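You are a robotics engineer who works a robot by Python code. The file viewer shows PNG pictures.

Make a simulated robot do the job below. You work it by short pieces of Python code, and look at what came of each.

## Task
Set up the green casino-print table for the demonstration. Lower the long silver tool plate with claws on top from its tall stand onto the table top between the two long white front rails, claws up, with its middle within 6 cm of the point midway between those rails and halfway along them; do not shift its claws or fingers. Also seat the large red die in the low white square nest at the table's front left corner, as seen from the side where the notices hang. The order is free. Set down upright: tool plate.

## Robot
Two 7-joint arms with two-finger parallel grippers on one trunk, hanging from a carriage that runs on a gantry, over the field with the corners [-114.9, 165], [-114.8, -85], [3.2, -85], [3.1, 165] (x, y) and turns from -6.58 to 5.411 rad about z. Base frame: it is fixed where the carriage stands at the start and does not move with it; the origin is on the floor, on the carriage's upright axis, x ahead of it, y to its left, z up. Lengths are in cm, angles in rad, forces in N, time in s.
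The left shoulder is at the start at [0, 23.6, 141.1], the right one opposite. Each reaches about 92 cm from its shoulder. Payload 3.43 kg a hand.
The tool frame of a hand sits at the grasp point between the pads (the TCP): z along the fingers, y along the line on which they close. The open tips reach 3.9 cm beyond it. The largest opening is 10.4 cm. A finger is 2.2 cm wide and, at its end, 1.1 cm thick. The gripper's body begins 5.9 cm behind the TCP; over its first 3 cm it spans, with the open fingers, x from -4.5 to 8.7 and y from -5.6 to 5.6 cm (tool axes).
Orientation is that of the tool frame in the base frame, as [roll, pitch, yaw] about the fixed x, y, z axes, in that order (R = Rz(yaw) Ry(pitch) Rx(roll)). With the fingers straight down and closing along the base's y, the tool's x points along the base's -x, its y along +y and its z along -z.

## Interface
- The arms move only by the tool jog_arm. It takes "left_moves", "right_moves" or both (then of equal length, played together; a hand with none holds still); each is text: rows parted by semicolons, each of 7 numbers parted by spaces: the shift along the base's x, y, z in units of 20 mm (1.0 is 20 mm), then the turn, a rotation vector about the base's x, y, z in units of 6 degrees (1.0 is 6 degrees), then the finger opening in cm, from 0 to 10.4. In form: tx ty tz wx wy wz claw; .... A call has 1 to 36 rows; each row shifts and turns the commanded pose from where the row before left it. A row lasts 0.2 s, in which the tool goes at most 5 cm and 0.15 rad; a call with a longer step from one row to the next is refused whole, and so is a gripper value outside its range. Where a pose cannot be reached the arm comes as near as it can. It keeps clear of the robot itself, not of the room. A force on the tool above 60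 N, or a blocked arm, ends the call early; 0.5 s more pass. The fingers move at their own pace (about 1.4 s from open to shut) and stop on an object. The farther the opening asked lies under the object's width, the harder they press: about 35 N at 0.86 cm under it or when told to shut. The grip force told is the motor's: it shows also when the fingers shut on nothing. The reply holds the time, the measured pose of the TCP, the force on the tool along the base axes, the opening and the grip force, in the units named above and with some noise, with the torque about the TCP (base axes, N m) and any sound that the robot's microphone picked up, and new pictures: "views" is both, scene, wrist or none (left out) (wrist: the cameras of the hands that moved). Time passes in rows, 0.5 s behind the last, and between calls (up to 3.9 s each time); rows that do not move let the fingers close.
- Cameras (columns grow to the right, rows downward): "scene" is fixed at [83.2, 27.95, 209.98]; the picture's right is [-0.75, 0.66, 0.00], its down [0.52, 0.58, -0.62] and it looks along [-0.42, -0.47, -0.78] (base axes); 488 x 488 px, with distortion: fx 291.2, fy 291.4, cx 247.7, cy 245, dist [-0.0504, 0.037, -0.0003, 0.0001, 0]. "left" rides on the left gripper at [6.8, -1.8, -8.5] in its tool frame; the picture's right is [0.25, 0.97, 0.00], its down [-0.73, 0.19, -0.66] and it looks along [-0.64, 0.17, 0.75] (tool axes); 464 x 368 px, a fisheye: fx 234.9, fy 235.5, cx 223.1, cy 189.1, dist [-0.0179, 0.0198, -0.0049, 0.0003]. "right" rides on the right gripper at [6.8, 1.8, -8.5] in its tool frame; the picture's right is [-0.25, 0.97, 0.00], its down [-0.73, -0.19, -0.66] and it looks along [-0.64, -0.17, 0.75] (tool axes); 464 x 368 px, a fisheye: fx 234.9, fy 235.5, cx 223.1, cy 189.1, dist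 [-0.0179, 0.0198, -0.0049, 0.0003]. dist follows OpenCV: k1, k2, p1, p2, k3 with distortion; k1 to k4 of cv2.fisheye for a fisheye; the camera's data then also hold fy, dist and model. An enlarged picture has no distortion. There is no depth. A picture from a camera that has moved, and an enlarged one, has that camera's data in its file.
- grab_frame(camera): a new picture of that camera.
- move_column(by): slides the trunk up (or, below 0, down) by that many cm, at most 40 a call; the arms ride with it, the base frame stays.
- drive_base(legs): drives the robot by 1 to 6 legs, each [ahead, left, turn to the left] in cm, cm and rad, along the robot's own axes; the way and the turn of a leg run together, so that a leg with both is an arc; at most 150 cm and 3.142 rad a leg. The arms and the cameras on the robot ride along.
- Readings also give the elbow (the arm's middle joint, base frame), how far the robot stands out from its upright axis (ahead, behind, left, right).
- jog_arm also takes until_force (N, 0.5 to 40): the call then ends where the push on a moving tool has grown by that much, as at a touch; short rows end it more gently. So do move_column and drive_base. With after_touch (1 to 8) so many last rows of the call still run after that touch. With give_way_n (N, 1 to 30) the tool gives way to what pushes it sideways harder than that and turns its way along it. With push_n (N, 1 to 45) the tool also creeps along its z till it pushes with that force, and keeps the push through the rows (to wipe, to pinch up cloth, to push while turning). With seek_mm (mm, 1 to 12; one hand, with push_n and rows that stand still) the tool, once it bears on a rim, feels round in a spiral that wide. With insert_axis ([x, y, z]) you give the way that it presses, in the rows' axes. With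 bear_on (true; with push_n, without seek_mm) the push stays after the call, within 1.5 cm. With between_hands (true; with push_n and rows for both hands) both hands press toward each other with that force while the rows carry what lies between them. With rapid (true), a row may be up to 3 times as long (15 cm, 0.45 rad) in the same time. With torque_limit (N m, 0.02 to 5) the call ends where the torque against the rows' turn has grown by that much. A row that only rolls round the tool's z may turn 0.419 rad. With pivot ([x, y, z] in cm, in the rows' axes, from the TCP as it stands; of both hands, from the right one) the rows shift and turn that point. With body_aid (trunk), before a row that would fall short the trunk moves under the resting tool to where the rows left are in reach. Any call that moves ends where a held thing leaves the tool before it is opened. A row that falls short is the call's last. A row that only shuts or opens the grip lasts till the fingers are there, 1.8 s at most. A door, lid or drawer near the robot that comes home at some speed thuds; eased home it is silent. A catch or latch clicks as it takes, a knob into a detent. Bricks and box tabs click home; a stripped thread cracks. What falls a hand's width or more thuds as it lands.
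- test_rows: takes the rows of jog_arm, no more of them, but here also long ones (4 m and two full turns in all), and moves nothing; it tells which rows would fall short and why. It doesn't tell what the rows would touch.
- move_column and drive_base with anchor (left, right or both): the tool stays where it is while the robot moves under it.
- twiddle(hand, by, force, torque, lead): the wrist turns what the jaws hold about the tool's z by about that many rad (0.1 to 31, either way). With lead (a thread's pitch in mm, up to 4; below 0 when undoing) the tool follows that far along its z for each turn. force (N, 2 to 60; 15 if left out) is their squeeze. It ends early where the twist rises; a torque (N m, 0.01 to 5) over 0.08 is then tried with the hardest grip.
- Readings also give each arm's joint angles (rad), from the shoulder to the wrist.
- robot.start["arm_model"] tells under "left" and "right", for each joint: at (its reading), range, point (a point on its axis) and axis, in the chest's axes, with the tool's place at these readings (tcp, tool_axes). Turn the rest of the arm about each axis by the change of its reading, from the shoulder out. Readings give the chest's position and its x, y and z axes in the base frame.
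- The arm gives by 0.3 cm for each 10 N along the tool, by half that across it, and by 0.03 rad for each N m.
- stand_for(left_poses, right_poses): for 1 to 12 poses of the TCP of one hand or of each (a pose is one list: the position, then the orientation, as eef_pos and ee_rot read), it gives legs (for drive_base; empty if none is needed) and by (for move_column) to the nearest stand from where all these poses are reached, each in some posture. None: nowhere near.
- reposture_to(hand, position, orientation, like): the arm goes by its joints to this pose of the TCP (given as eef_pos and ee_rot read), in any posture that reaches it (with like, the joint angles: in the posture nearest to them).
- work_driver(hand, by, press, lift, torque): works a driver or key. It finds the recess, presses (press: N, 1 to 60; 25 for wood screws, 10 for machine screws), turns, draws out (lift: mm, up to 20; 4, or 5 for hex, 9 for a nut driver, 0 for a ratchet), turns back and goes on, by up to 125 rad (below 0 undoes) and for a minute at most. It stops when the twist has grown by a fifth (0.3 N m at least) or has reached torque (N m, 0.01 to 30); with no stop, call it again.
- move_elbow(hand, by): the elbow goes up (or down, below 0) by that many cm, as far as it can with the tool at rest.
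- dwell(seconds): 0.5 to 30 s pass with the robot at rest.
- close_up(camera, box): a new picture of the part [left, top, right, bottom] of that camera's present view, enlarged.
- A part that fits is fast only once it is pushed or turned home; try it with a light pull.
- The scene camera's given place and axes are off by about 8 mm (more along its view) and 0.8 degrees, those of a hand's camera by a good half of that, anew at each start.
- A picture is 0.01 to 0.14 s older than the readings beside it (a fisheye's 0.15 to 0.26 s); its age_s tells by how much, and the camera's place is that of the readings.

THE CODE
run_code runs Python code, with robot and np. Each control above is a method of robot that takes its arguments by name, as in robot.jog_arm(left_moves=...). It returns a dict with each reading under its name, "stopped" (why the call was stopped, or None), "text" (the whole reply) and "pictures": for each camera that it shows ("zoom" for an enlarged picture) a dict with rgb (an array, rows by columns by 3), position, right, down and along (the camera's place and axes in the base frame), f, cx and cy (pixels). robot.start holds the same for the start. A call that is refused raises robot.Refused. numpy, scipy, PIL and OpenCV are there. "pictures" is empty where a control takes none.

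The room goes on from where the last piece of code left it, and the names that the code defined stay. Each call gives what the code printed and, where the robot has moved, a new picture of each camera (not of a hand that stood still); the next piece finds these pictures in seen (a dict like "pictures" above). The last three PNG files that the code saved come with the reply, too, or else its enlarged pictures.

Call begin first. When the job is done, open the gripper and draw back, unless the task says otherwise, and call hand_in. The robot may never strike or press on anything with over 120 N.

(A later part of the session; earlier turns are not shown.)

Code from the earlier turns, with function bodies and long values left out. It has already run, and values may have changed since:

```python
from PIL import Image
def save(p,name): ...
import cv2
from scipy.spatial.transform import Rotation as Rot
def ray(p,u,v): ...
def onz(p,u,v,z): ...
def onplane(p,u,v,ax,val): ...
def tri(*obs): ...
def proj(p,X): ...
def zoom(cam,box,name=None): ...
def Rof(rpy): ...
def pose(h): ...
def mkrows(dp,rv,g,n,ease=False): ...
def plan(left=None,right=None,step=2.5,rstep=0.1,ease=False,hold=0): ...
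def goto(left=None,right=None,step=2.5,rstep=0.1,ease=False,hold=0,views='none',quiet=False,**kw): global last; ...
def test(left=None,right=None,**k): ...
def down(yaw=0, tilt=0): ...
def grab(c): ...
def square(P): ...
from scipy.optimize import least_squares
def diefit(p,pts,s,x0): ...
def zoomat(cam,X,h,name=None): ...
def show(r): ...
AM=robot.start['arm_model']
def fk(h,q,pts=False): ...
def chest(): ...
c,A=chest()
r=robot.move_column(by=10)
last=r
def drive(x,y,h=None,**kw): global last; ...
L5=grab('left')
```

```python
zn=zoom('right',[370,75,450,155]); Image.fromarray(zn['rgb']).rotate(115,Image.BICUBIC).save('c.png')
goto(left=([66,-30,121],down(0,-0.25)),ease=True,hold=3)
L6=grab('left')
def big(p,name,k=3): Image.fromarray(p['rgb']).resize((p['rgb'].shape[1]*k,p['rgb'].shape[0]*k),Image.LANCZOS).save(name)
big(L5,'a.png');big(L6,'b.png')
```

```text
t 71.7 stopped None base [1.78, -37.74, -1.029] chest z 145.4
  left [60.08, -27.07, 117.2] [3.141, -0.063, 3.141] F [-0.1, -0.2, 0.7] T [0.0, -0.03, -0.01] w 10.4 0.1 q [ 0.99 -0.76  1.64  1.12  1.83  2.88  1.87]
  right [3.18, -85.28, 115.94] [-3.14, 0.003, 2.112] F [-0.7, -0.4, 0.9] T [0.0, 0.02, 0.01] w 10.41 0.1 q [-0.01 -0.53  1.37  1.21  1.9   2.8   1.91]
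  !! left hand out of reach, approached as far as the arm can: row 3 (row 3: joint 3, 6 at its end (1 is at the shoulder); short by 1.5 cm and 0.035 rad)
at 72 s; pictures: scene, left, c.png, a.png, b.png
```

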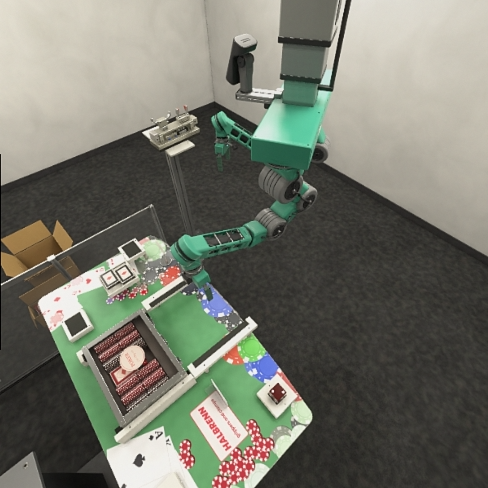

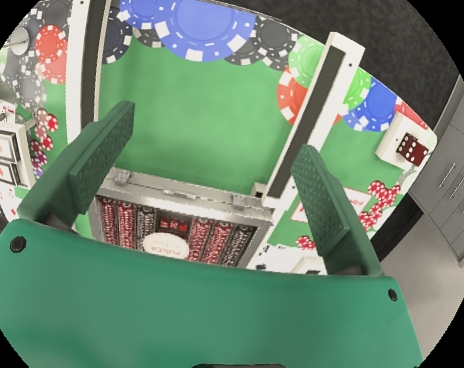

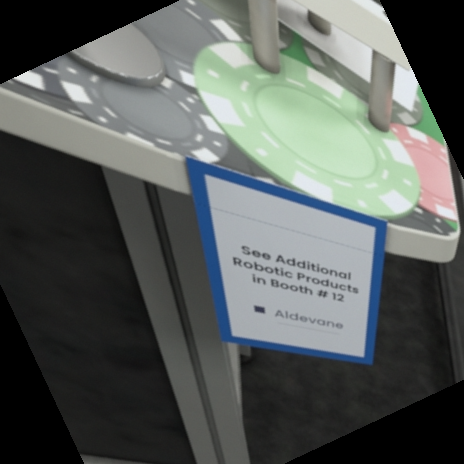

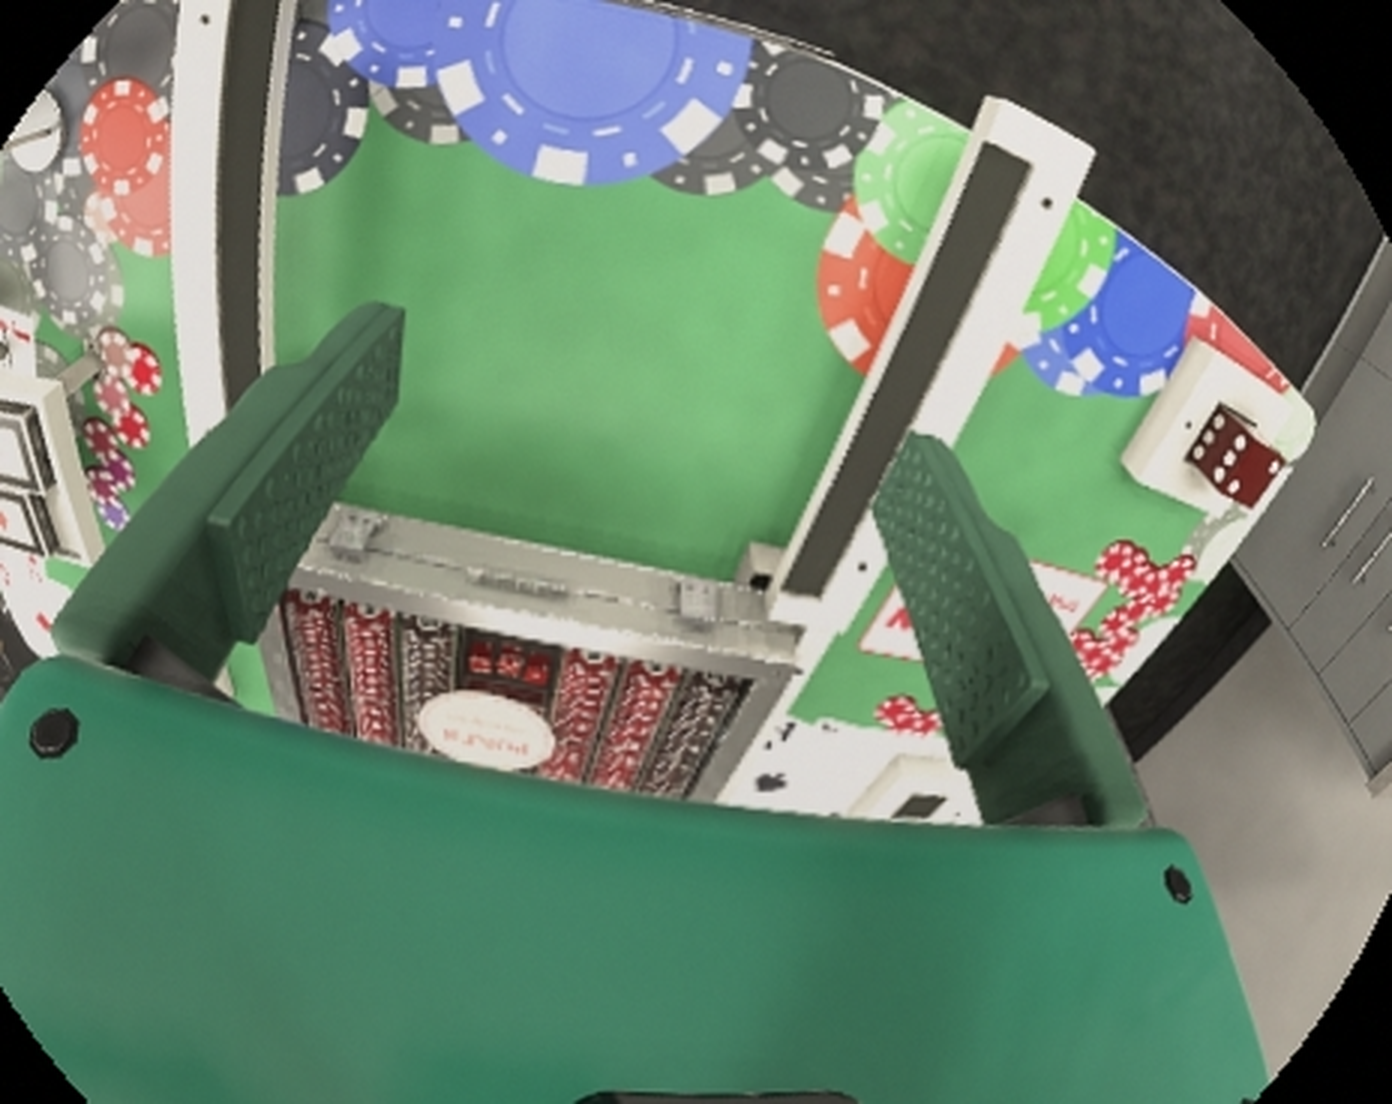

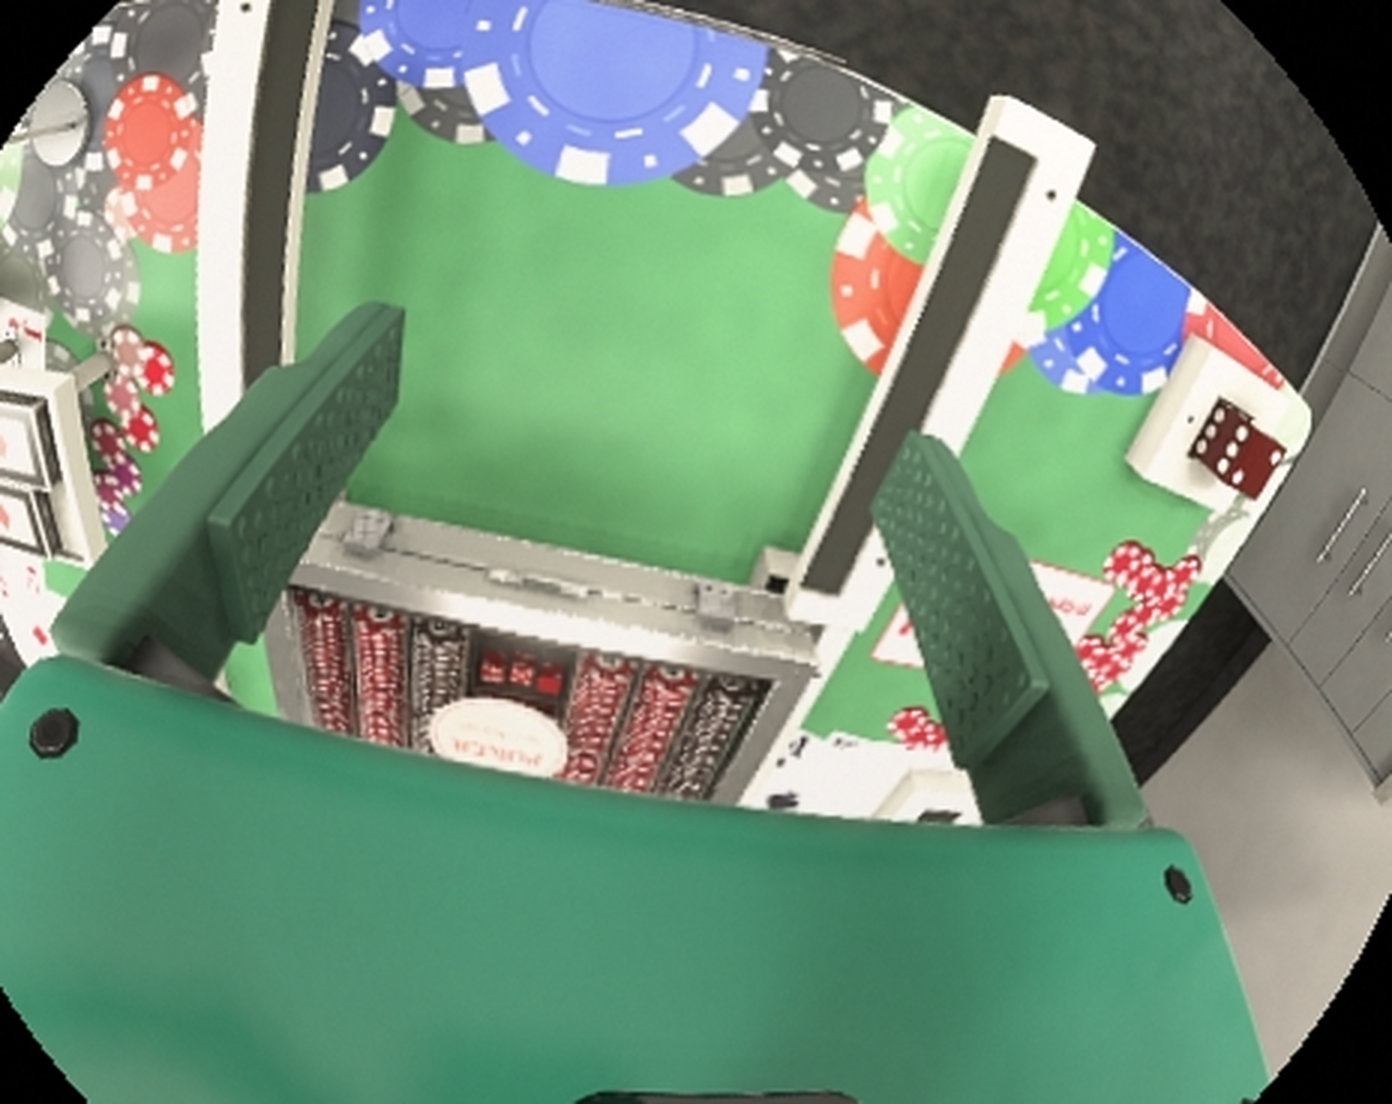

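```python
goto(left=([52,-36,106],down(0,0)),ease=True,hold=3)
L7=grab('left');big(L7,'a.png')
zr=zoom('scene',[135,255,275,395],'b.png')
```

```text
t 74.6 stopped None base [1.79, -37.74, -1.029] chest z 145.42
  left [51.93, -36.06, 106.01] [-3.137, 0.005, -3.139] F [0.2, -0.3, 0.9] T [0.05, 0.0, 0.0] w 10.4 0.1 q [ 0.69 -0.81  0.98  1.72  2.22  2.42  2.56]
  right [3.19, -85.28, 115.95] [-3.14, 0.004, 2.112] F [0.6, -0.2, 0.0] T [-0.03, 0.02, 0.01] w 10.41 0.1 q [-0.01 -0.53  1.37  1.21  1.9   2.8   1.91]
at 75 s; pictures: scene, left, a.png, b.png
```

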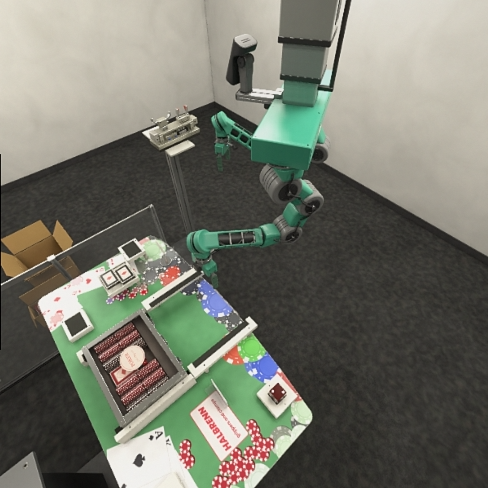

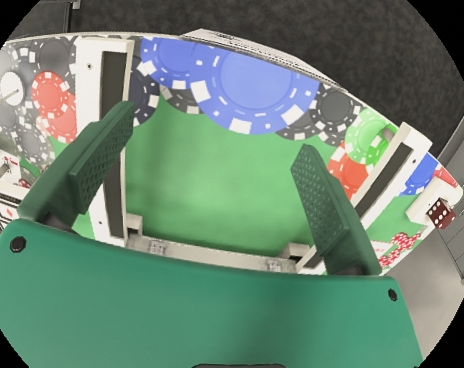

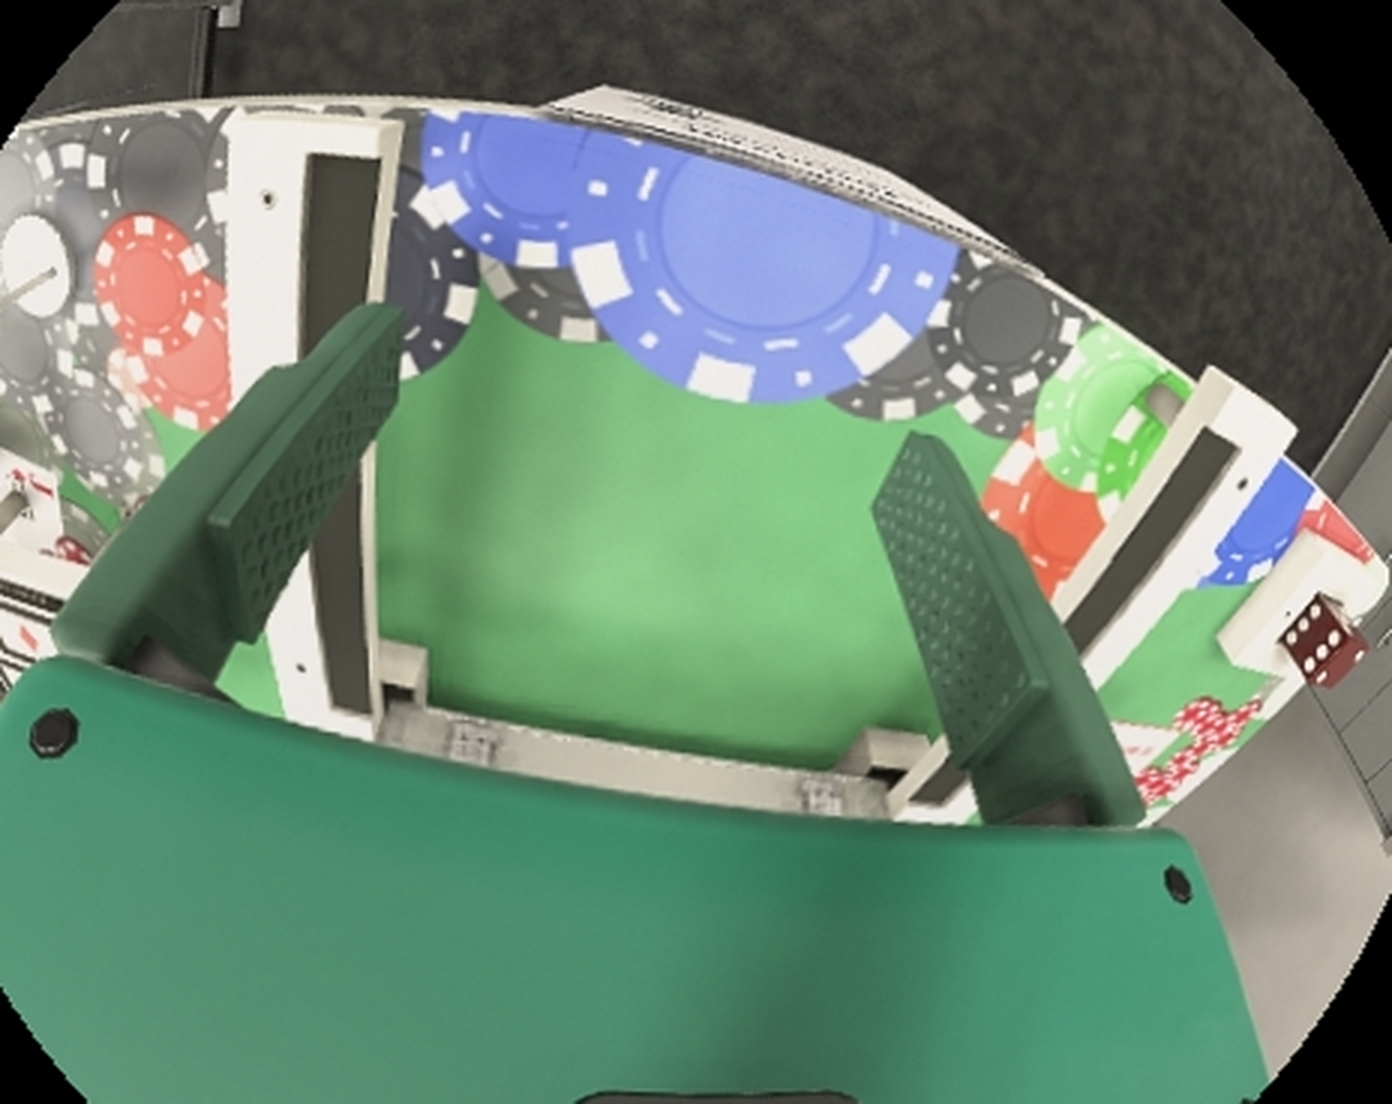

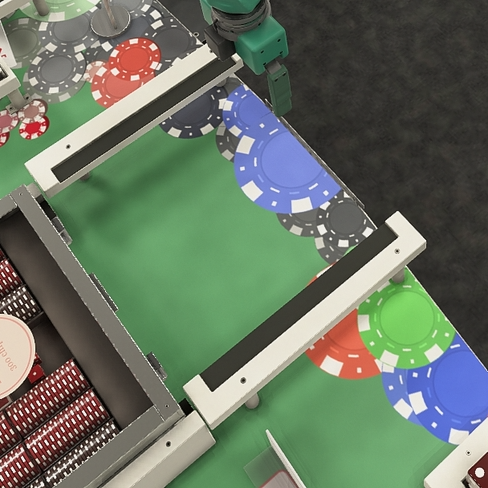

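```python
def b3(p,u,v): return (p,(u+.5)/3-.5,(v+.5)/3-.5)
print('Lrail near screw',tri(b3(L5,1047,203),b3(L7,1243,484)),tri(b3(L5,1047,203),b3(L7,1243,484),(zr,398,251)))
print('Rrail near screw',tri(b3(L5,206,19),b3(L7,268,198)))
print('table pt',tri(b3(L5,628,159),b3(L7,804,378)),tri(b3(L5,560,165),b3(L7,720,378)))
zt=tri(b3(L5,1047,203),b3(L7,1243,484))[0][2]
for nm,o in [('L near inner',b3(L5,1003,97)),('L near outer',b3(L5,1095,150)),('L far screw',b3(L5,862,567)),('L far inner',b3(L5,775,620)),('R near inner',b3(L7,388,124)),('R near outer',b3(L7,228,116)),('R far screw',b3(L7,301,667)),('R dark far',b3(L7,368,714)),('R dark near',b3(L7,380,158)),('L dark near',b3(L5,986,143)),('L dark far',b3(L5,783,591))]:
    print(nm,onz(*o,zt))
for uv in [(398,210),(425,241),(212,423),(184,386),(25,164),(45,190),(398,251),(243,380)]: print('scene',uv,onz(zr,*uv,zt))
print('L face bottom',tri(b3(L5,987,98),b3(L7,1207,366)))
print('case front bottom',onz(*b3(L5,335,504),86.0),onz(*b3(L5,740,582),86.0),onz(*b3(L7,385,642),86),onz(*b3(L7,868,729),86))
```

```text
Lrail near screw (array([51.2 , -9.97, 94.12]), [0.05, 0.05]) (array([50.97, -8.68, 92.96]), [0.62, 0.52, 0.88])
Rrail near screw (array([ 51.23, -49.59,  93.12]), [0.03, 0.03])
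table pt (array([ 56.93, -28.54,  85.97]), [0.06, 0.06]) (array([ 58.14, -32.06,  85.54]), [0.01, 0.01])
L near inner [ 47.65 -14.08  94.12]
L near outer [47.76 -8.77 94.12]
L far screw [ 74.12 -10.11  94.12]
L far inner [ 79.57 -13.65  94.12]
R near inner [ 48.32 -45.21  94.12]
R near outer [ 48.34 -50.72  94.12]
R far screw [ 73.42 -49.31  94.12]
R dark far [ 76.17 -45.86  94.12]
R dark near [ 49.38 -45.32  94.12]
L dark near [ 49.96 -14.02  94.12]
L dark far [ 77.12 -14.05  94.12]
scene (398, 210) [ 46.97 -11.86  94.12]
scene (425, 241) [47.21 -6.67 94.12]
scene (212, 423) [78.61 -6.82 94.12]
scene (184, 386) [ 78.7  -12.05  94.12]
scene (25, 164) [ 78.48 -48.32  94.12]
scene (45, 190) [ 78.38 -43.39  94.12]
scene (398, 251) [50.51 -7.91 94.12]
scene (243, 380) [73.42 -8.22 94.12]
L face bottom (array([ 47.76, -13.72,  91.75]), [0.03, 0.03])
case front bottom [ 84.16 -44.48  86.  ] [ 84.01 -13.84  86.  ] [ 79.96 -47.36  86.  ] [ 80.39 -14.    86.  ]
at 75 s; pictures: none, as the robot has not moved
```

```python
r=robot.move_column(by=15);last=r;show(r)
drive(2,-38,-np.pi/2)
test(left=([22,-84,132],down(-np.pi/2,0.2)),right=([-12,-84,132],down(-np.pi/2,0.2)))
```

```text
t 77.0 stopped None base [1.79, -37.74, -1.029] chest z 159.98
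  left [51.92, -35.88, 120.89] [-3.138, 0.005, -3.139] F [0.0, 0.8, 0.9] T [0.01, 0.0, 0.0] w 10.4 0.1 q [ 0.69 -0.82  1.01  1.71  2.21  2.42  2.55]
  right [3.2, -85.2, 131.14] [-3.14, 0.004, 2.112] F [0.4, -0.4, 0.0] T [0.01, -0.01, 0.0] w 10.41 0.0 q [-0.01 -0.54  1.4   1.2   1.89  2.81  1.9 ]
t 79.3 stopped None base [2.45, -37.57, -1.565] chest z 160.03
  left [46.02, -62.03, 120.95] [-3.14, 0.005, 2.608] F [-0.1, 0.0, -0.3] T [0.02, -0.03, 0.02] w 10.4 0.0 q [ 0.69 -0.82  1.01  1.71  2.21  2.43  2.55]
  right [-21.19, -79.32, 131.0] [-3.141, 0.005, 1.578] F [-0.3, 0.0, 0.9] T [0.0, -0.02, 0.0] w 10.41 0.1 q [-0.01 -0.54  1.4   1.2   1.89  2.81  1.9 ]
every row is in reach
at 79 s; pictures: scene, right, left
```

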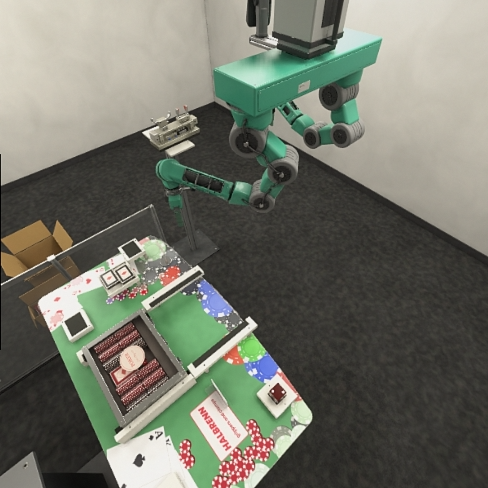

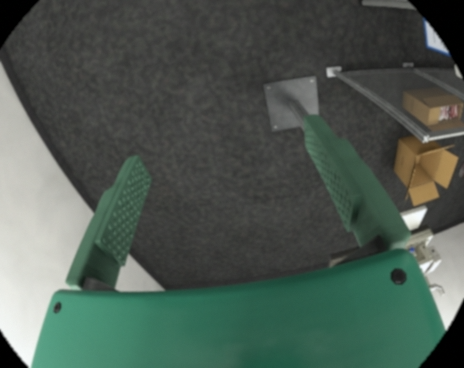

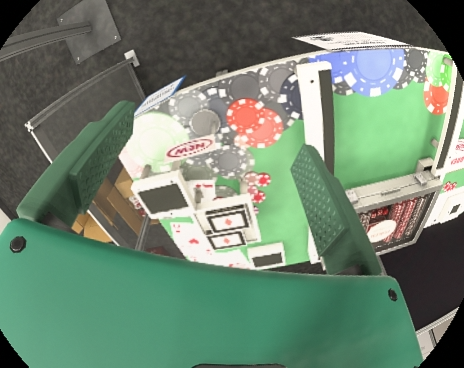

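```python
goto(left=([24,-86,132],down(-np.pi/2,0.5)),right=([-10,-86,132],down(-np.pi/2,0.5)),ease=True,hold=3,step=3.5,rstep=0.13)
La=grab('left');Ra=grab('right')
```

```text
t 83.2 stopped None base [2.45, -37.57, -1.565] chest z 160.09
  left [23.92, -86.11, 131.98] [3.139, 0.499, 1.564] F [0.5, 0.5, 0.6] T [0.03, 0.0, -0.03] w 10.4 0.1 q [-0.05 -0.42  0.94  1.63  2.44  2.04  2.49]
  right [-9.99, -86.17, 132.1] [3.14, 0.496, 1.568] F [-0.2, 0.2, -0.5] T [-0.02, -0.06, 0.0] w 10.41 0.1 q [-0.29 -0.32  0.86  1.62  2.29  2.09  2.68]
at 83 s; pictures: scene, right, left
```

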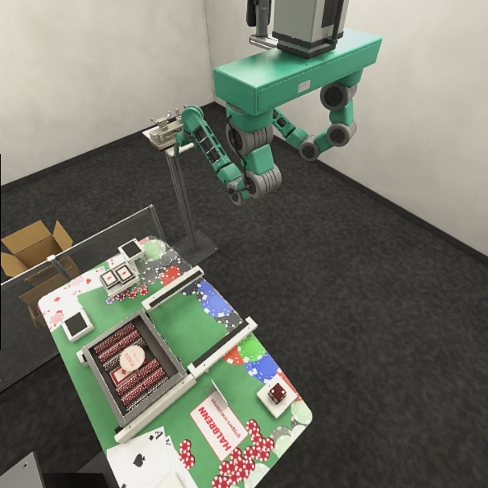

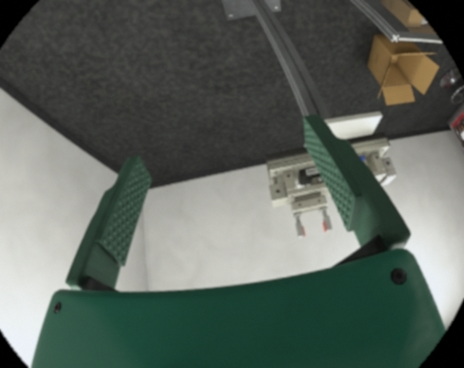

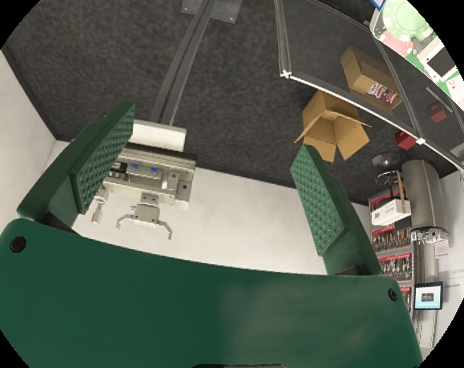

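```python
goto(left=([17,-90,130],down(-np.pi/2-0.2,0.55)),right=([-6,-90,130],down(-np.pi/2+0.3,0.55)),ease=True,hold=3,step=3.5,rstep=0.13)
La=grab('left');Ra=grab('right')
zl1=zoomat('left',[11,-124,120],85,'a.png');zr1=zoomat('right',[11,-124,120],85,'b.png')
```

```text
t 84.7 stopped None base [2.45, -37.57, -1.565] chest z 160.09
  left [16.87, -89.95, 130.0] [-3.14, 0.548, 1.376] F [-0.3, 0.3, 0.4] T [0.0, 0.01, -0.01] w 10.4 0.2 q [-0.16 -0.28  0.85  1.52  2.57  1.87  2.51]
  right [-5.93, -89.9, 130.05] [-3.141, 0.555, 1.87] F [-0.3, 0.0, 0.3] T [0.0, -0.03, 0.0] w 10.41 0.0 q [-0.29 -0.2   0.77  1.53  2.55  1.87  2.54]
at 85 s; pictures: scene, right, left, a.png, b.png
```

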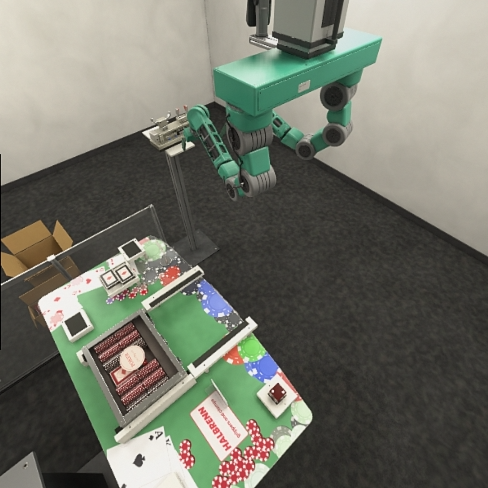

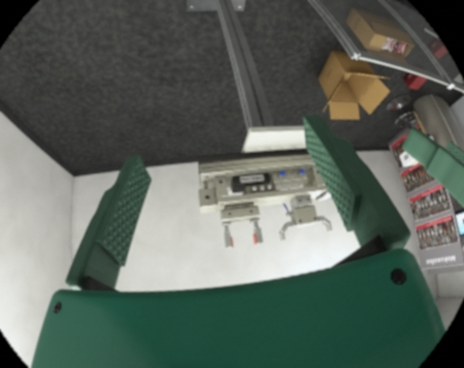

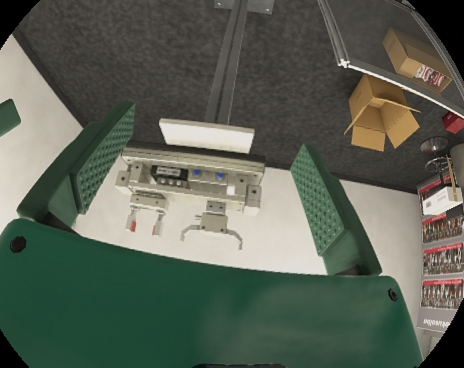

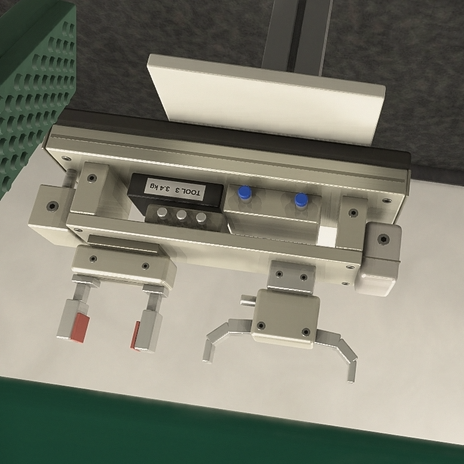

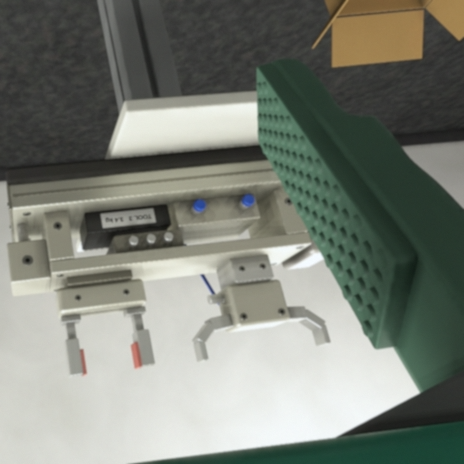

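```python
for nm,a,b in [('blue1',(245,193),(199,207)),('blue2',(301,201),(248,202)),('Rblock screw',(51,207),(28,260)),('upr screw',(92,178),(58,226)),('claw screw',(261,326),(244,317)),('claw screw2',(306,332),(282,312)),('base screw R',(66,158),(27,214)),('claw tip',(206,360),(201,359)),('claw tipL',(351,380),(322,343)),('red',(76,341),(79,374)),('stand corner',(149,55),(125,101)),('base R front bottom',(57,108),(9,170))]:
    print(nm,tri((zl1,*a),(zr1,*b)))
```

```text
blue1 (array([  10.66, -121.81,  117.74]), [0.36, 0.36])
blue2 (array([  15.22, -121.71,  117.79]), [0.32, 0.32])
Rblock screw (array([  -4.96, -123.07,  120.66]), [0.34, 0.34])
upr screw (array([  -2.04, -122.47,  117.98]), [0.4, 0.4])
claw screw (array([  13.43, -124.21,  127.67]), [0.26, 0.26])
claw screw2 (array([  17.01, -124.22,  127.64]), [0.25, 0.25])
base screw R (array([  -4.61, -122.49,  116.55]), [0.43, 0.43])
claw tip (array([   9.36, -125.85,  130.69]), [0.23, 0.23])
claw tipL (array([  21.11, -126.24,  130.64]), [0.22, 0.22])
red (array([  -1.53, -126.46,  130.57]), [0.23, 0.23])
stand corner (array([   3.42, -113.88,  111.42]), [0.37, 0.37])
base R front bottom (array([  -5.79, -121.07,  112.85]), [0.44, 0.44])
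at 85 s; pictures: none, as the robot has not moved
```

```python
print('fence post',tri((La,344,64),(Ra,357,56)))
goto(left=([22,-86,134],down(-np.pi/2,0.15)),right=([-6,-86,134],down(-np.pi/2,0.15)),ease=True,hold=1,step=3.5,rstep=0.13)
drive(2.5,-62)
robot.dwell(seconds=0.6)
Lb=grab('left');Rb=grab('right')
zl2=zoomat('left',[19,-125.5,121],70,'a.png');zr2=zoomat('right',[-1,-125.5,121],70,'b.png')
```

```text
fence post (array([  41.98, -114.32,   85.54]), [0.07, 0.07])
t 86.7 stopped None base [2.45, -37.57, -1.565] chest z 160.09
  left [22.05, -86.05, 134.06] [-3.14, 0.155, 1.568] F [-0.2, 0.7, 0.5] T [0.0, 0.01, -0.02] w 10.4 0.1 q [-0.08 -0.24  1.2   1.18  2.04  2.63  2.12]
  right [-6.07, -86.17, 133.95] [3.141, 0.148, 1.569] F [0.0, 0.1, -0.3] T [0.0, -0.02, 0.04] w 10.41 0.1 q [-0.33 -0.1   1.08  1.16  1.97  2.66  2.34]
t 88.7 stopped None base [1.87, -62.66, -1.562] chest z 159.98
  left [22.27, -110.73, 134.14] [-3.14, 0.155, 1.568] F [-0.3, 0.0, 0.0] T [0.01, -0.01, -0.01] w 10.4 0.1 q [-0.08 -0.24  1.2   1.18  2.04  2.63  2.12]
  right [-6.03, -110.73, 133.97] [3.141, 0.148, 1.569] F [0.8, 1.0, 0.7] T [-0.05, -0.01, -0.04] w 10.41 0.0 q [-0.33 -0.1   1.08  1.16  1.97  2.66  2.34]
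at 89 s; pictures: scene, right, left, a.png, b.png
```

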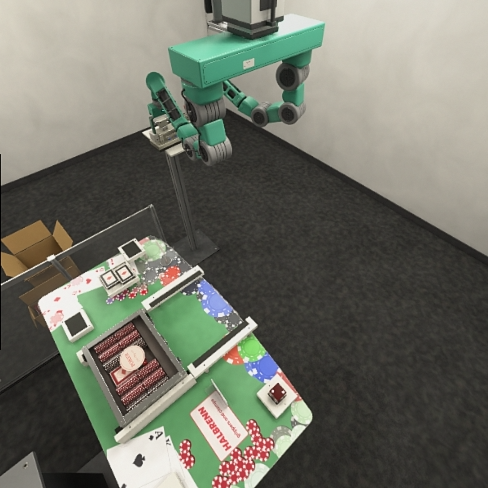

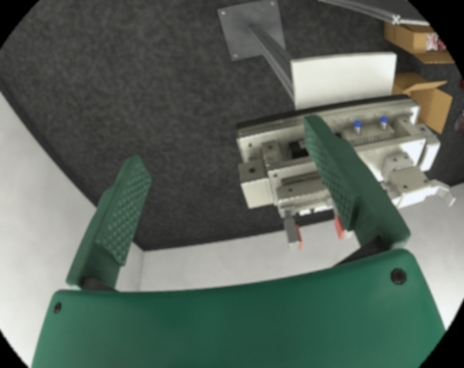

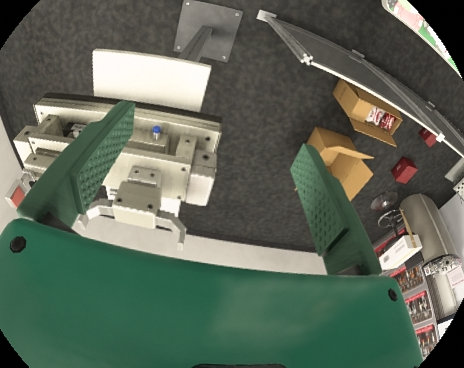

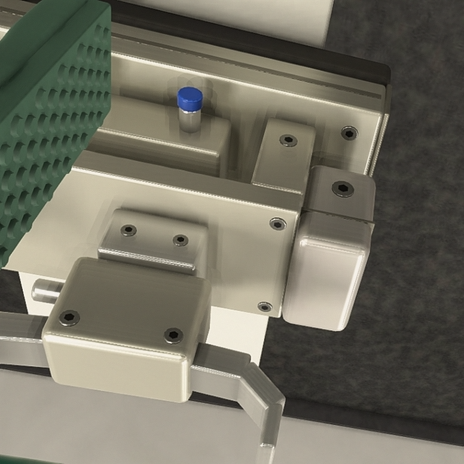

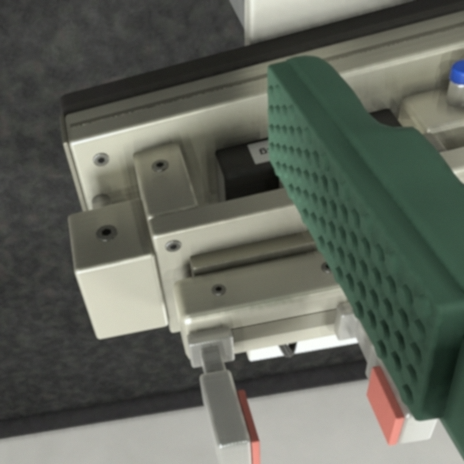

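```python
print('Lblock screw',tri((zl1,383,239),(zl2,342,189)),'blue2',tri((zl1,301,201),(zl2,189,97)))
print('Rblock screw',tri((zr1,28,260),(zr2,107,233)),tri((zl1,51,207),(zr2,107,233)))
goto(left=([38,-111,133],down(-2.4,0.15)),right=([-20,-111,133],down(-np.pi+2.4,0.15)),ease=True,step=3.5,rstep=0.13)
test(left=([39,-124,130],down(-np.pi,0.3)),right=([-21,-124,130],down(0,0.3)))
goto(left=([39,-124,130],down(-np.pi,0.3)),right=([-21,-124,130],down(0,0.3)),ease=True,hold=3,step=3.5,rstep=0.13)
Lc=grab('left');Rc=grab('right')
zl3=zoomat('left',[22,-125.5,121],70,'a.png');zr3=zoomat('right',[-4,-125.5,121],70,'b.png')
```

```text
Lblock screw (array([  22.2 , -122.86,  119.32]), [0.01, 0.01]) blue2 (array([  15.27, -121.2 ,  117.63]), [0.03, 0.03])
Rblock screw (array([  -4.99, -123.8 ,  120.81]), [0.05, 0.05]) (array([  -5.28, -124.18,  120.16]), [0.3, 0.3])
t 92.5 stopped None base [2.06, -62.39, -1.565] chest z 160.06
  left [37.79, -111.02, 132.84] [-3.139, 0.153, 0.746] F [1.2, -0.5, 0.9] T [0.0, 0.03, 0.03] w 10.4 0.1 q [ 0.3  -0.18  1.32  0.89  2.25  2.57  1.03]
  right [-19.89, -110.89, 132.91] [3.139, 0.149, 2.396] F [0.1, 0.9, -0.4] T [-0.02, -0.03, 0.0] w 10.41 0.0 q [ 0.02 -0.27  1.28  1.06  2.19  2.61  1.28]
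every row is in reach
t 95.1 stopped None base [2.06, -62.39, -1.565] chest z 160.37
  left [39.0, -124.22, 129.94] [3.14, 0.297, -0.004] F [-0.4, -0.6, 0.5] T [-0.02, -0.01, -0.01] w 10.4 0.0 q [0.3  0.7  0.69 0.32 2.62 2.25 0.5 ]
  right [-20.95, -124.29, 130.26] [-3.136, 0.3, -3.136] F [-0.3, -0.1, -0.4] T [0.0, 0.0, -0.01] w 10.41 0.0 q [0.1  0.5  0.8  0.52 2.61 2.3  0.71]
at 95 s; pictures: scene, right, left, a.png, b.png
```

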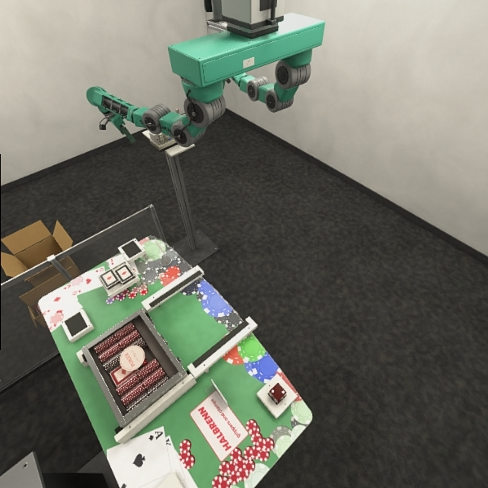

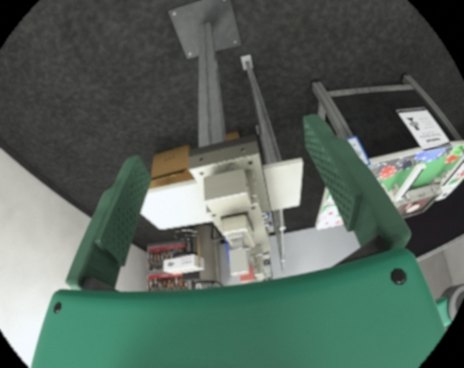

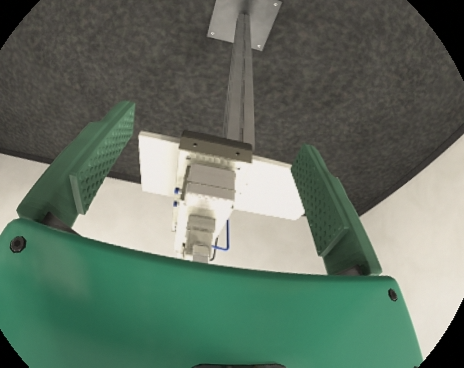

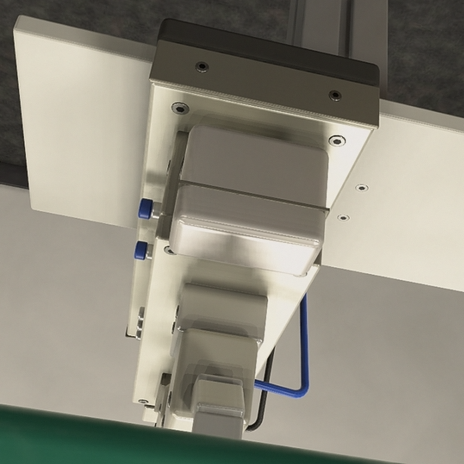

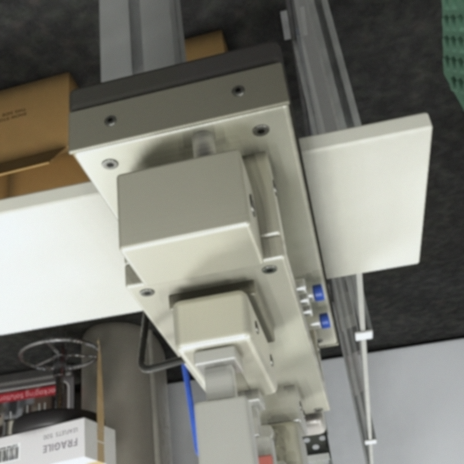

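```python
print('LEFT')
for nm,a,b in [('base screw',(349,133),(180,108)),('blue2',(189,97),(146,208)),('blk top FO',(370,250),(171,222)),('blk top BO',(345,329),(325,245)),('blk top BI',(283,317),(305,276)),('blk bot FO',(376,178),(190,126)),('seam',(374,221),(180,181)),('base top F',(387,115),(151,80)),('base bot F',(391,68),(160,19))]:
    print(nm,tri((zl2,*a),(zl3,*b)))
for uv in [(180,108),(337,141),(151,80),(379,128)]: print(onz(zl3,*uv,116.1))
print('claw tip',tri((zl1,351,380),(Lb,181,250)))
print('RIGHT')
for nm,a,b in [('base screw',(101,159),(261,131)),('bridge screw',(173,246),(269,269)),('blk bot FO',(68,213),(239,152)),('blk top FO',(72,271),(250,224)),('blk top BO',(96,338),(120,250)),('blk top FI',(152,254),(261,258)),('blk top BI',(166,324),(141,283)),('base top F',(68,140),(289,104)),('base bot F',(62,96),(281,43))]:
    print(nm,tri((zr2,*a),(zr3,*b)))
for uv in [(261,131),(110,163),(289,104),(71,152)]: print(onz(zr3,*uv,116.1))
```

```text
LEFT
base screw (array([  22.29, -122.31,  115.74]), [0.28, 0.28])
blue2 (array([  15.26, -121.47,  117.  ]), [0.19, 0.19])
blk top FO (array([  23.73, -122.76,  122.38]), [0.2, 0.2])
blk top BO (array([  23.82, -128.83,  122.12]), [0.12, 0.12])
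blk top BI (array([  20.86, -128.79,  122.11]), [0.11, 0.11])
blk bot FO (array([  23.8 , -122.86,  117.77]), [0.27, 0.27])
seam (array([  23.84, -122.84,  120.56]), [0.24, 0.24])
base top F (array([  23.74, -120.89,  115.72]), [0.27, 0.27])
base bot F (array([  23.77, -120.71,  112.15]), [0.32, 0.32])
[  23.04 -122.11  116.1 ]
[  23.05 -129.28  116.1 ]
[  24.47 -120.73  116.1 ]
[  24.56 -130.75  116.1 ]
claw tip (array([  21.17, -127.  ,  130.37]), [0.01, 0.01])
RIGHT
base screw (array([  -4.66, -123.22,  116.66]), [0.14, 0.14])
bridge screw (array([  -2.39, -123.99,  122.29]), [0.08, 0.08])
blk bot FO (array([  -6.61, -124.12,  118.94]), [0.18, 0.18])
blk top FO (array([  -6.77, -124.14,  122.48]), [0.12, 0.12])
blk top BO (array([  -6.62, -129.28,  122.49]), [0.11, 0.11])
blk top FI (array([  -3.32, -124.22,  122.23]), [0.03, 0.03])
blk top BI (array([  -3.19, -129.43,  122.29]), [0.1, 0.1])
base top F (array([  -5.94, -121.81,  116.54]), [0.15, 0.15])
base bot F (array([  -5.96, -121.67,  113.07]), [0.1, 0.1])
[  -3.77 -123.35  116.1 ]
[  -3.7  -130.57  116.1 ]
[  -5.25 -121.91  116.1 ]
[  -5.09 -131.98  116.1 ]
at 95 s; pictures: none, as the robot has not moved
```

```python
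def ik(h,P,R,cpos,H,q0,n=1):
    A=Rot.from_euler('z',H).as_matrix();lo,hi=np.array(AM[h]['range']).T
    p=A.T@(np.array(P)-cpos);Rt=A.T@R.as_matrix()
    def f(q):
        a,b=fk(h,q);return np.r_[a-p,30*cv2.Rodrigues(b@Rt.T)[0].ravel(),0.01*(q-q0)]
    r=least_squares(f,np.clip(q0,lo+0.06,hi-0.06),bounds=(lo+0.05,hi-0.05))
    return r.x,np.linalg.norm(r.fun[:6])
psi=np.radians(1.0);t=np.radians(35)
RL=down(-np.pi+psi,t);RR=down(psi,t)
dL=RL.apply([0,0,1]);dR=RR.apply([0,0,1]);print(dL,dR)
GL=np.array([22.0,-125.8,118.8])-3.9*dL;GR=np.array([-4.5,-126.7,119.5])-3.9*dR
print(GL,GR)
for cz in (135,140,145,150,155):
    for h,G,R,d in (('left',GL,RL,dL),('right',GR,RR,dR)):
        for b in (0,9):
            q,e=ik(h,G-b*d,R,np.array([2.3,-65.3,cz]),-np.pi/2,np.array(last[h+'_joint angles']));print(cz,h,b,q,round(e,2))
```

```text
[-0.57 -0.01 -0.82] [ 0.57  0.01 -0.82]
[  24.24 -125.76  121.99] [  -6.74 -126.74  122.69]
135 left 0 [0.17 0.64 1.08 0.25 2.72 2.63 0.6 ] 0.0
135 left 9 [0.26 0.9  1.03 0.08 2.58 2.81 0.4 ] 0.54
135 right 0 [-0.04  0.73  0.72  0.65  2.73  2.63  0.82] 0.0
135 right 9 [0.05 0.88 0.95 0.26 2.66 2.72 0.67] 0.0
140 left 0 [0.17 0.55 0.94 0.47 2.74 2.61 0.61] 0.0
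140 left 9 [0.26 0.78 1.08 0.09 2.66 2.7  0.46] 0.0
140 right 0 [-0.04  0.72  0.46  0.9   2.75  2.6   0.83] 0.0
140 right 9 [0.05 0.75 0.92 0.38 2.71 2.66 0.7 ] 0.0
145 left 0 [0.17 0.54 0.67 0.74 2.75 2.59 0.62] 0.0
145 left 9 [0.26 0.66 1.05 0.19 2.72 2.61 0.5 ] 0.0
145 right 0 [-0.04  0.77  0.15  1.12  2.8   2.52  0.87] 0.0
145 right 9 [0.05 0.67 0.78 0.59 2.73 2.63 0.72] 0.0
150 left 0 [0.17 0.64 0.26 1.03 2.78 2.55 0.64] 0.0
150 left 9 [0.26 0.58 0.9  0.41 2.74 2.58 0.52] 0.0
150 right 0 [-0.04  0.89 -0.23  1.32  2.81  2.46  0.87] 1.08
150 right 9 [0.05 0.66 0.52 0.84 2.75 2.6  0.73] 0.0
155 left 0 [ 0.17  0.82 -0.23  1.27  2.81  2.46  0.66] 0.68
155 left 9 [0.26 0.57 0.62 0.69 2.75 2.57 0.52] 0.0
155 right 0 [-0.05  0.84 -0.23  1.29  2.81  2.38  0.88] 2.76
155 right 9 [0.05 0.74 0.15 1.1  2.79 2.53 0.76] 0.0
at 95 s; pictures: none, as the robot has not moved
```

```python
goto(left=([35,-125.6,131],RL),right=([-17.5,-126.6,131.5],RR),ease=True,hold=1)
r=robot.drive_base(legs=[[2.7,0,-0.005]],anchor='both');last=r;show(r)
r=robot.move_column(by=float(143-last['chest position'][2]),anchor='both');last=r;show(r)
test(left=(GL-9*dL,RL),right=(GR-9*dR,RR))
test(left=(GL,RL),right=(GR,RR))
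```

```text
t 97.0 stopped None base [2.06, -62.39, -1.565] chest z 158.09
  left [35.07, -125.47, 131.07] [3.139, 0.608, 0.015] F [0.0, -0.9, -0.6] T [0.02, -0.01, -0.03] w 10.4 0.1 q [0.33 0.85 0.54 0.29 2.88 2.33 0.51]
  right [-17.57, -126.48, 131.44] [3.138, 0.609, -3.13] F [0.3, -0.1, 0.3] T [0.03, -0.01, -0.03] w 10.41 0.1 q [0.13 0.75 0.39 0.69 2.88 2.38 0.72]
t 100.9 stopped None base [2.24, -65.22, -1.572] chest z 158.22
  left [35.11, -125.45, 131.12] [3.139, 0.605, 0.018] F [0.4, -0.1, 0.7] T [0.02, -0.02, 0.0] w 10.4 0.1 q [0.35 0.63 0.76 0.36 2.81 2.44 0.46]
  right [-17.51, -126.5, 131.34] [3.139, 0.61, -3.136] F [0.0, 0.4, -0.1] T [-0.02, -0.01, -0.04] w 10.41 0.0 q [0.13 0.59 0.49 0.81 2.82 2.48 0.68]
t 104.4 stopped None base [2.24, -65.22, -1.572] chest z 153.15
  left [35.15, -125.5, 131.28] [3.139, 0.605, 0.018] F [-0.3, 0.1, -0.1] T [-0.01, 0.02, -0.02] w 10.4 0.1 q [0.35 0.67 0.8  0.36 2.71 2.6  0.39]
  right [-17.58, -126.38, 131.54] [3.139, 0.61, -3.136] F [0.3, 0.2, 0.6] T [-0.02, 0.02, 0.0] w 10.41 0.0 q [0.13 0.65 0.5  0.84 2.71 2.65 0.61]
  !! right hand out of reach, approached as far as the arm can: row 1
every row is in reach
right hand would fall short: row 5, 6 (row 5: joint 5 at its end (1 is at the shoulder); short by 1.8 cm and 0.0 rad; another posture of the arm reaches the last pose; with body_aid the robot looks for a place from which the rows are in reach)
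at 104 s; pictures: scene, right, left
```

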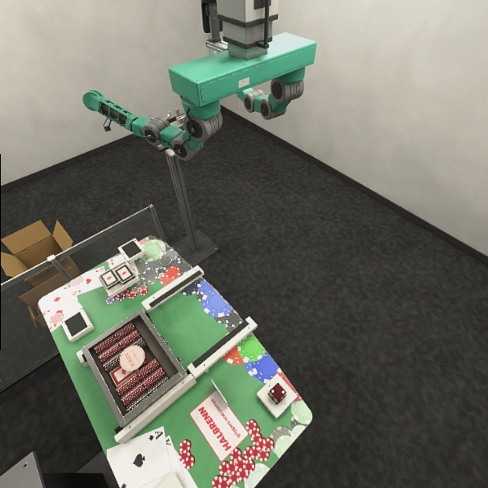

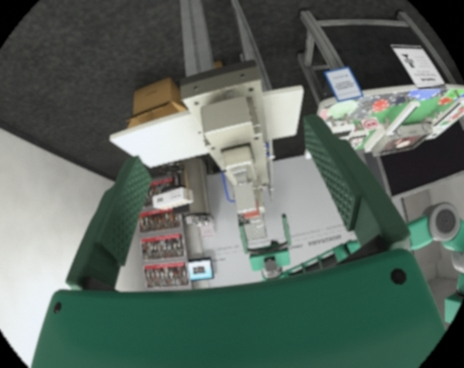

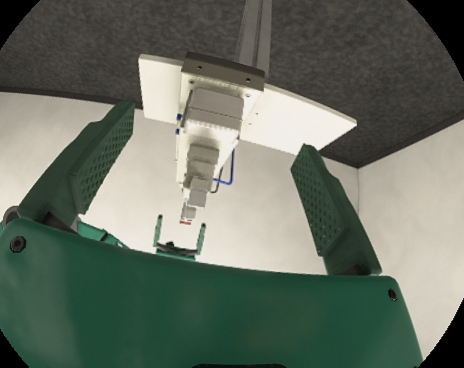

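```python
zl4=zoomat('left',[22,-125.8,119],60,'a.png');zr4=zoomat('right',[-5,-126.7,119],60,'b.png')
r=robot.move_column(by=-8,until_force=10);last=r;show(r)
goto(left=([32,-125.7,126],RL),right=([-14.5,-126.7,126.5],RR),ease=True,hold=3)
zl5=zoomat('left',[22,-125.8,119],70,'c.png');zr5=zoomat('right',[-5,-126.7,119],70,'d.png')
Image.fromarray(np.vstack([np.hstack([zl4['rgb'],zr4['rgb']]),np.hstack([zl5['rgb'],zr5['rgb']])])).save('e.png')
```

```text
t 109.9 stopped None base [2.24, -65.22, -1.572] chest z 145.38
  left [35.15, -125.55, 123.36] [3.139, 0.605, 0.018] F [0.2, 0.1, 0.6] T [-0.02, -0.06, 0.04] w 10.4 0.0 q [0.35 0.67 0.79 0.37 2.71 2.59 0.39]
  right [-17.52, -126.54, 123.55] [3.138, 0.608, -3.137] F [0.8, -0.2, 0.3] T [0.0, -0.04, -0.01] w 10.41 0.0 q [0.13 0.65 0.48 0.86 2.71 2.65 0.61]
t 112.0 stopped None base [2.24, -65.22, -1.572] chest z 145.39
  left [32.0, -125.65, 125.92] [-3.138, 0.613, 0.021] F [0.5, -0.2, 0.8] T [0.04, 0.0, 0.01] w 10.4 0.0 q [0.3  0.65 0.85 0.39 2.68 2.65 0.43]
  right [-14.51, -126.88, 126.59] [3.138, 0.611, -3.125] F [-0.7, -0.4, -0.8] T [-0.01, -0.01, 0.0] w 10.41 0.1 q [0.09 0.69 0.5  0.85 2.68 2.69 0.64]
at 112 s; pictures: scene, right, left, c.png, d.png, e.png
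```

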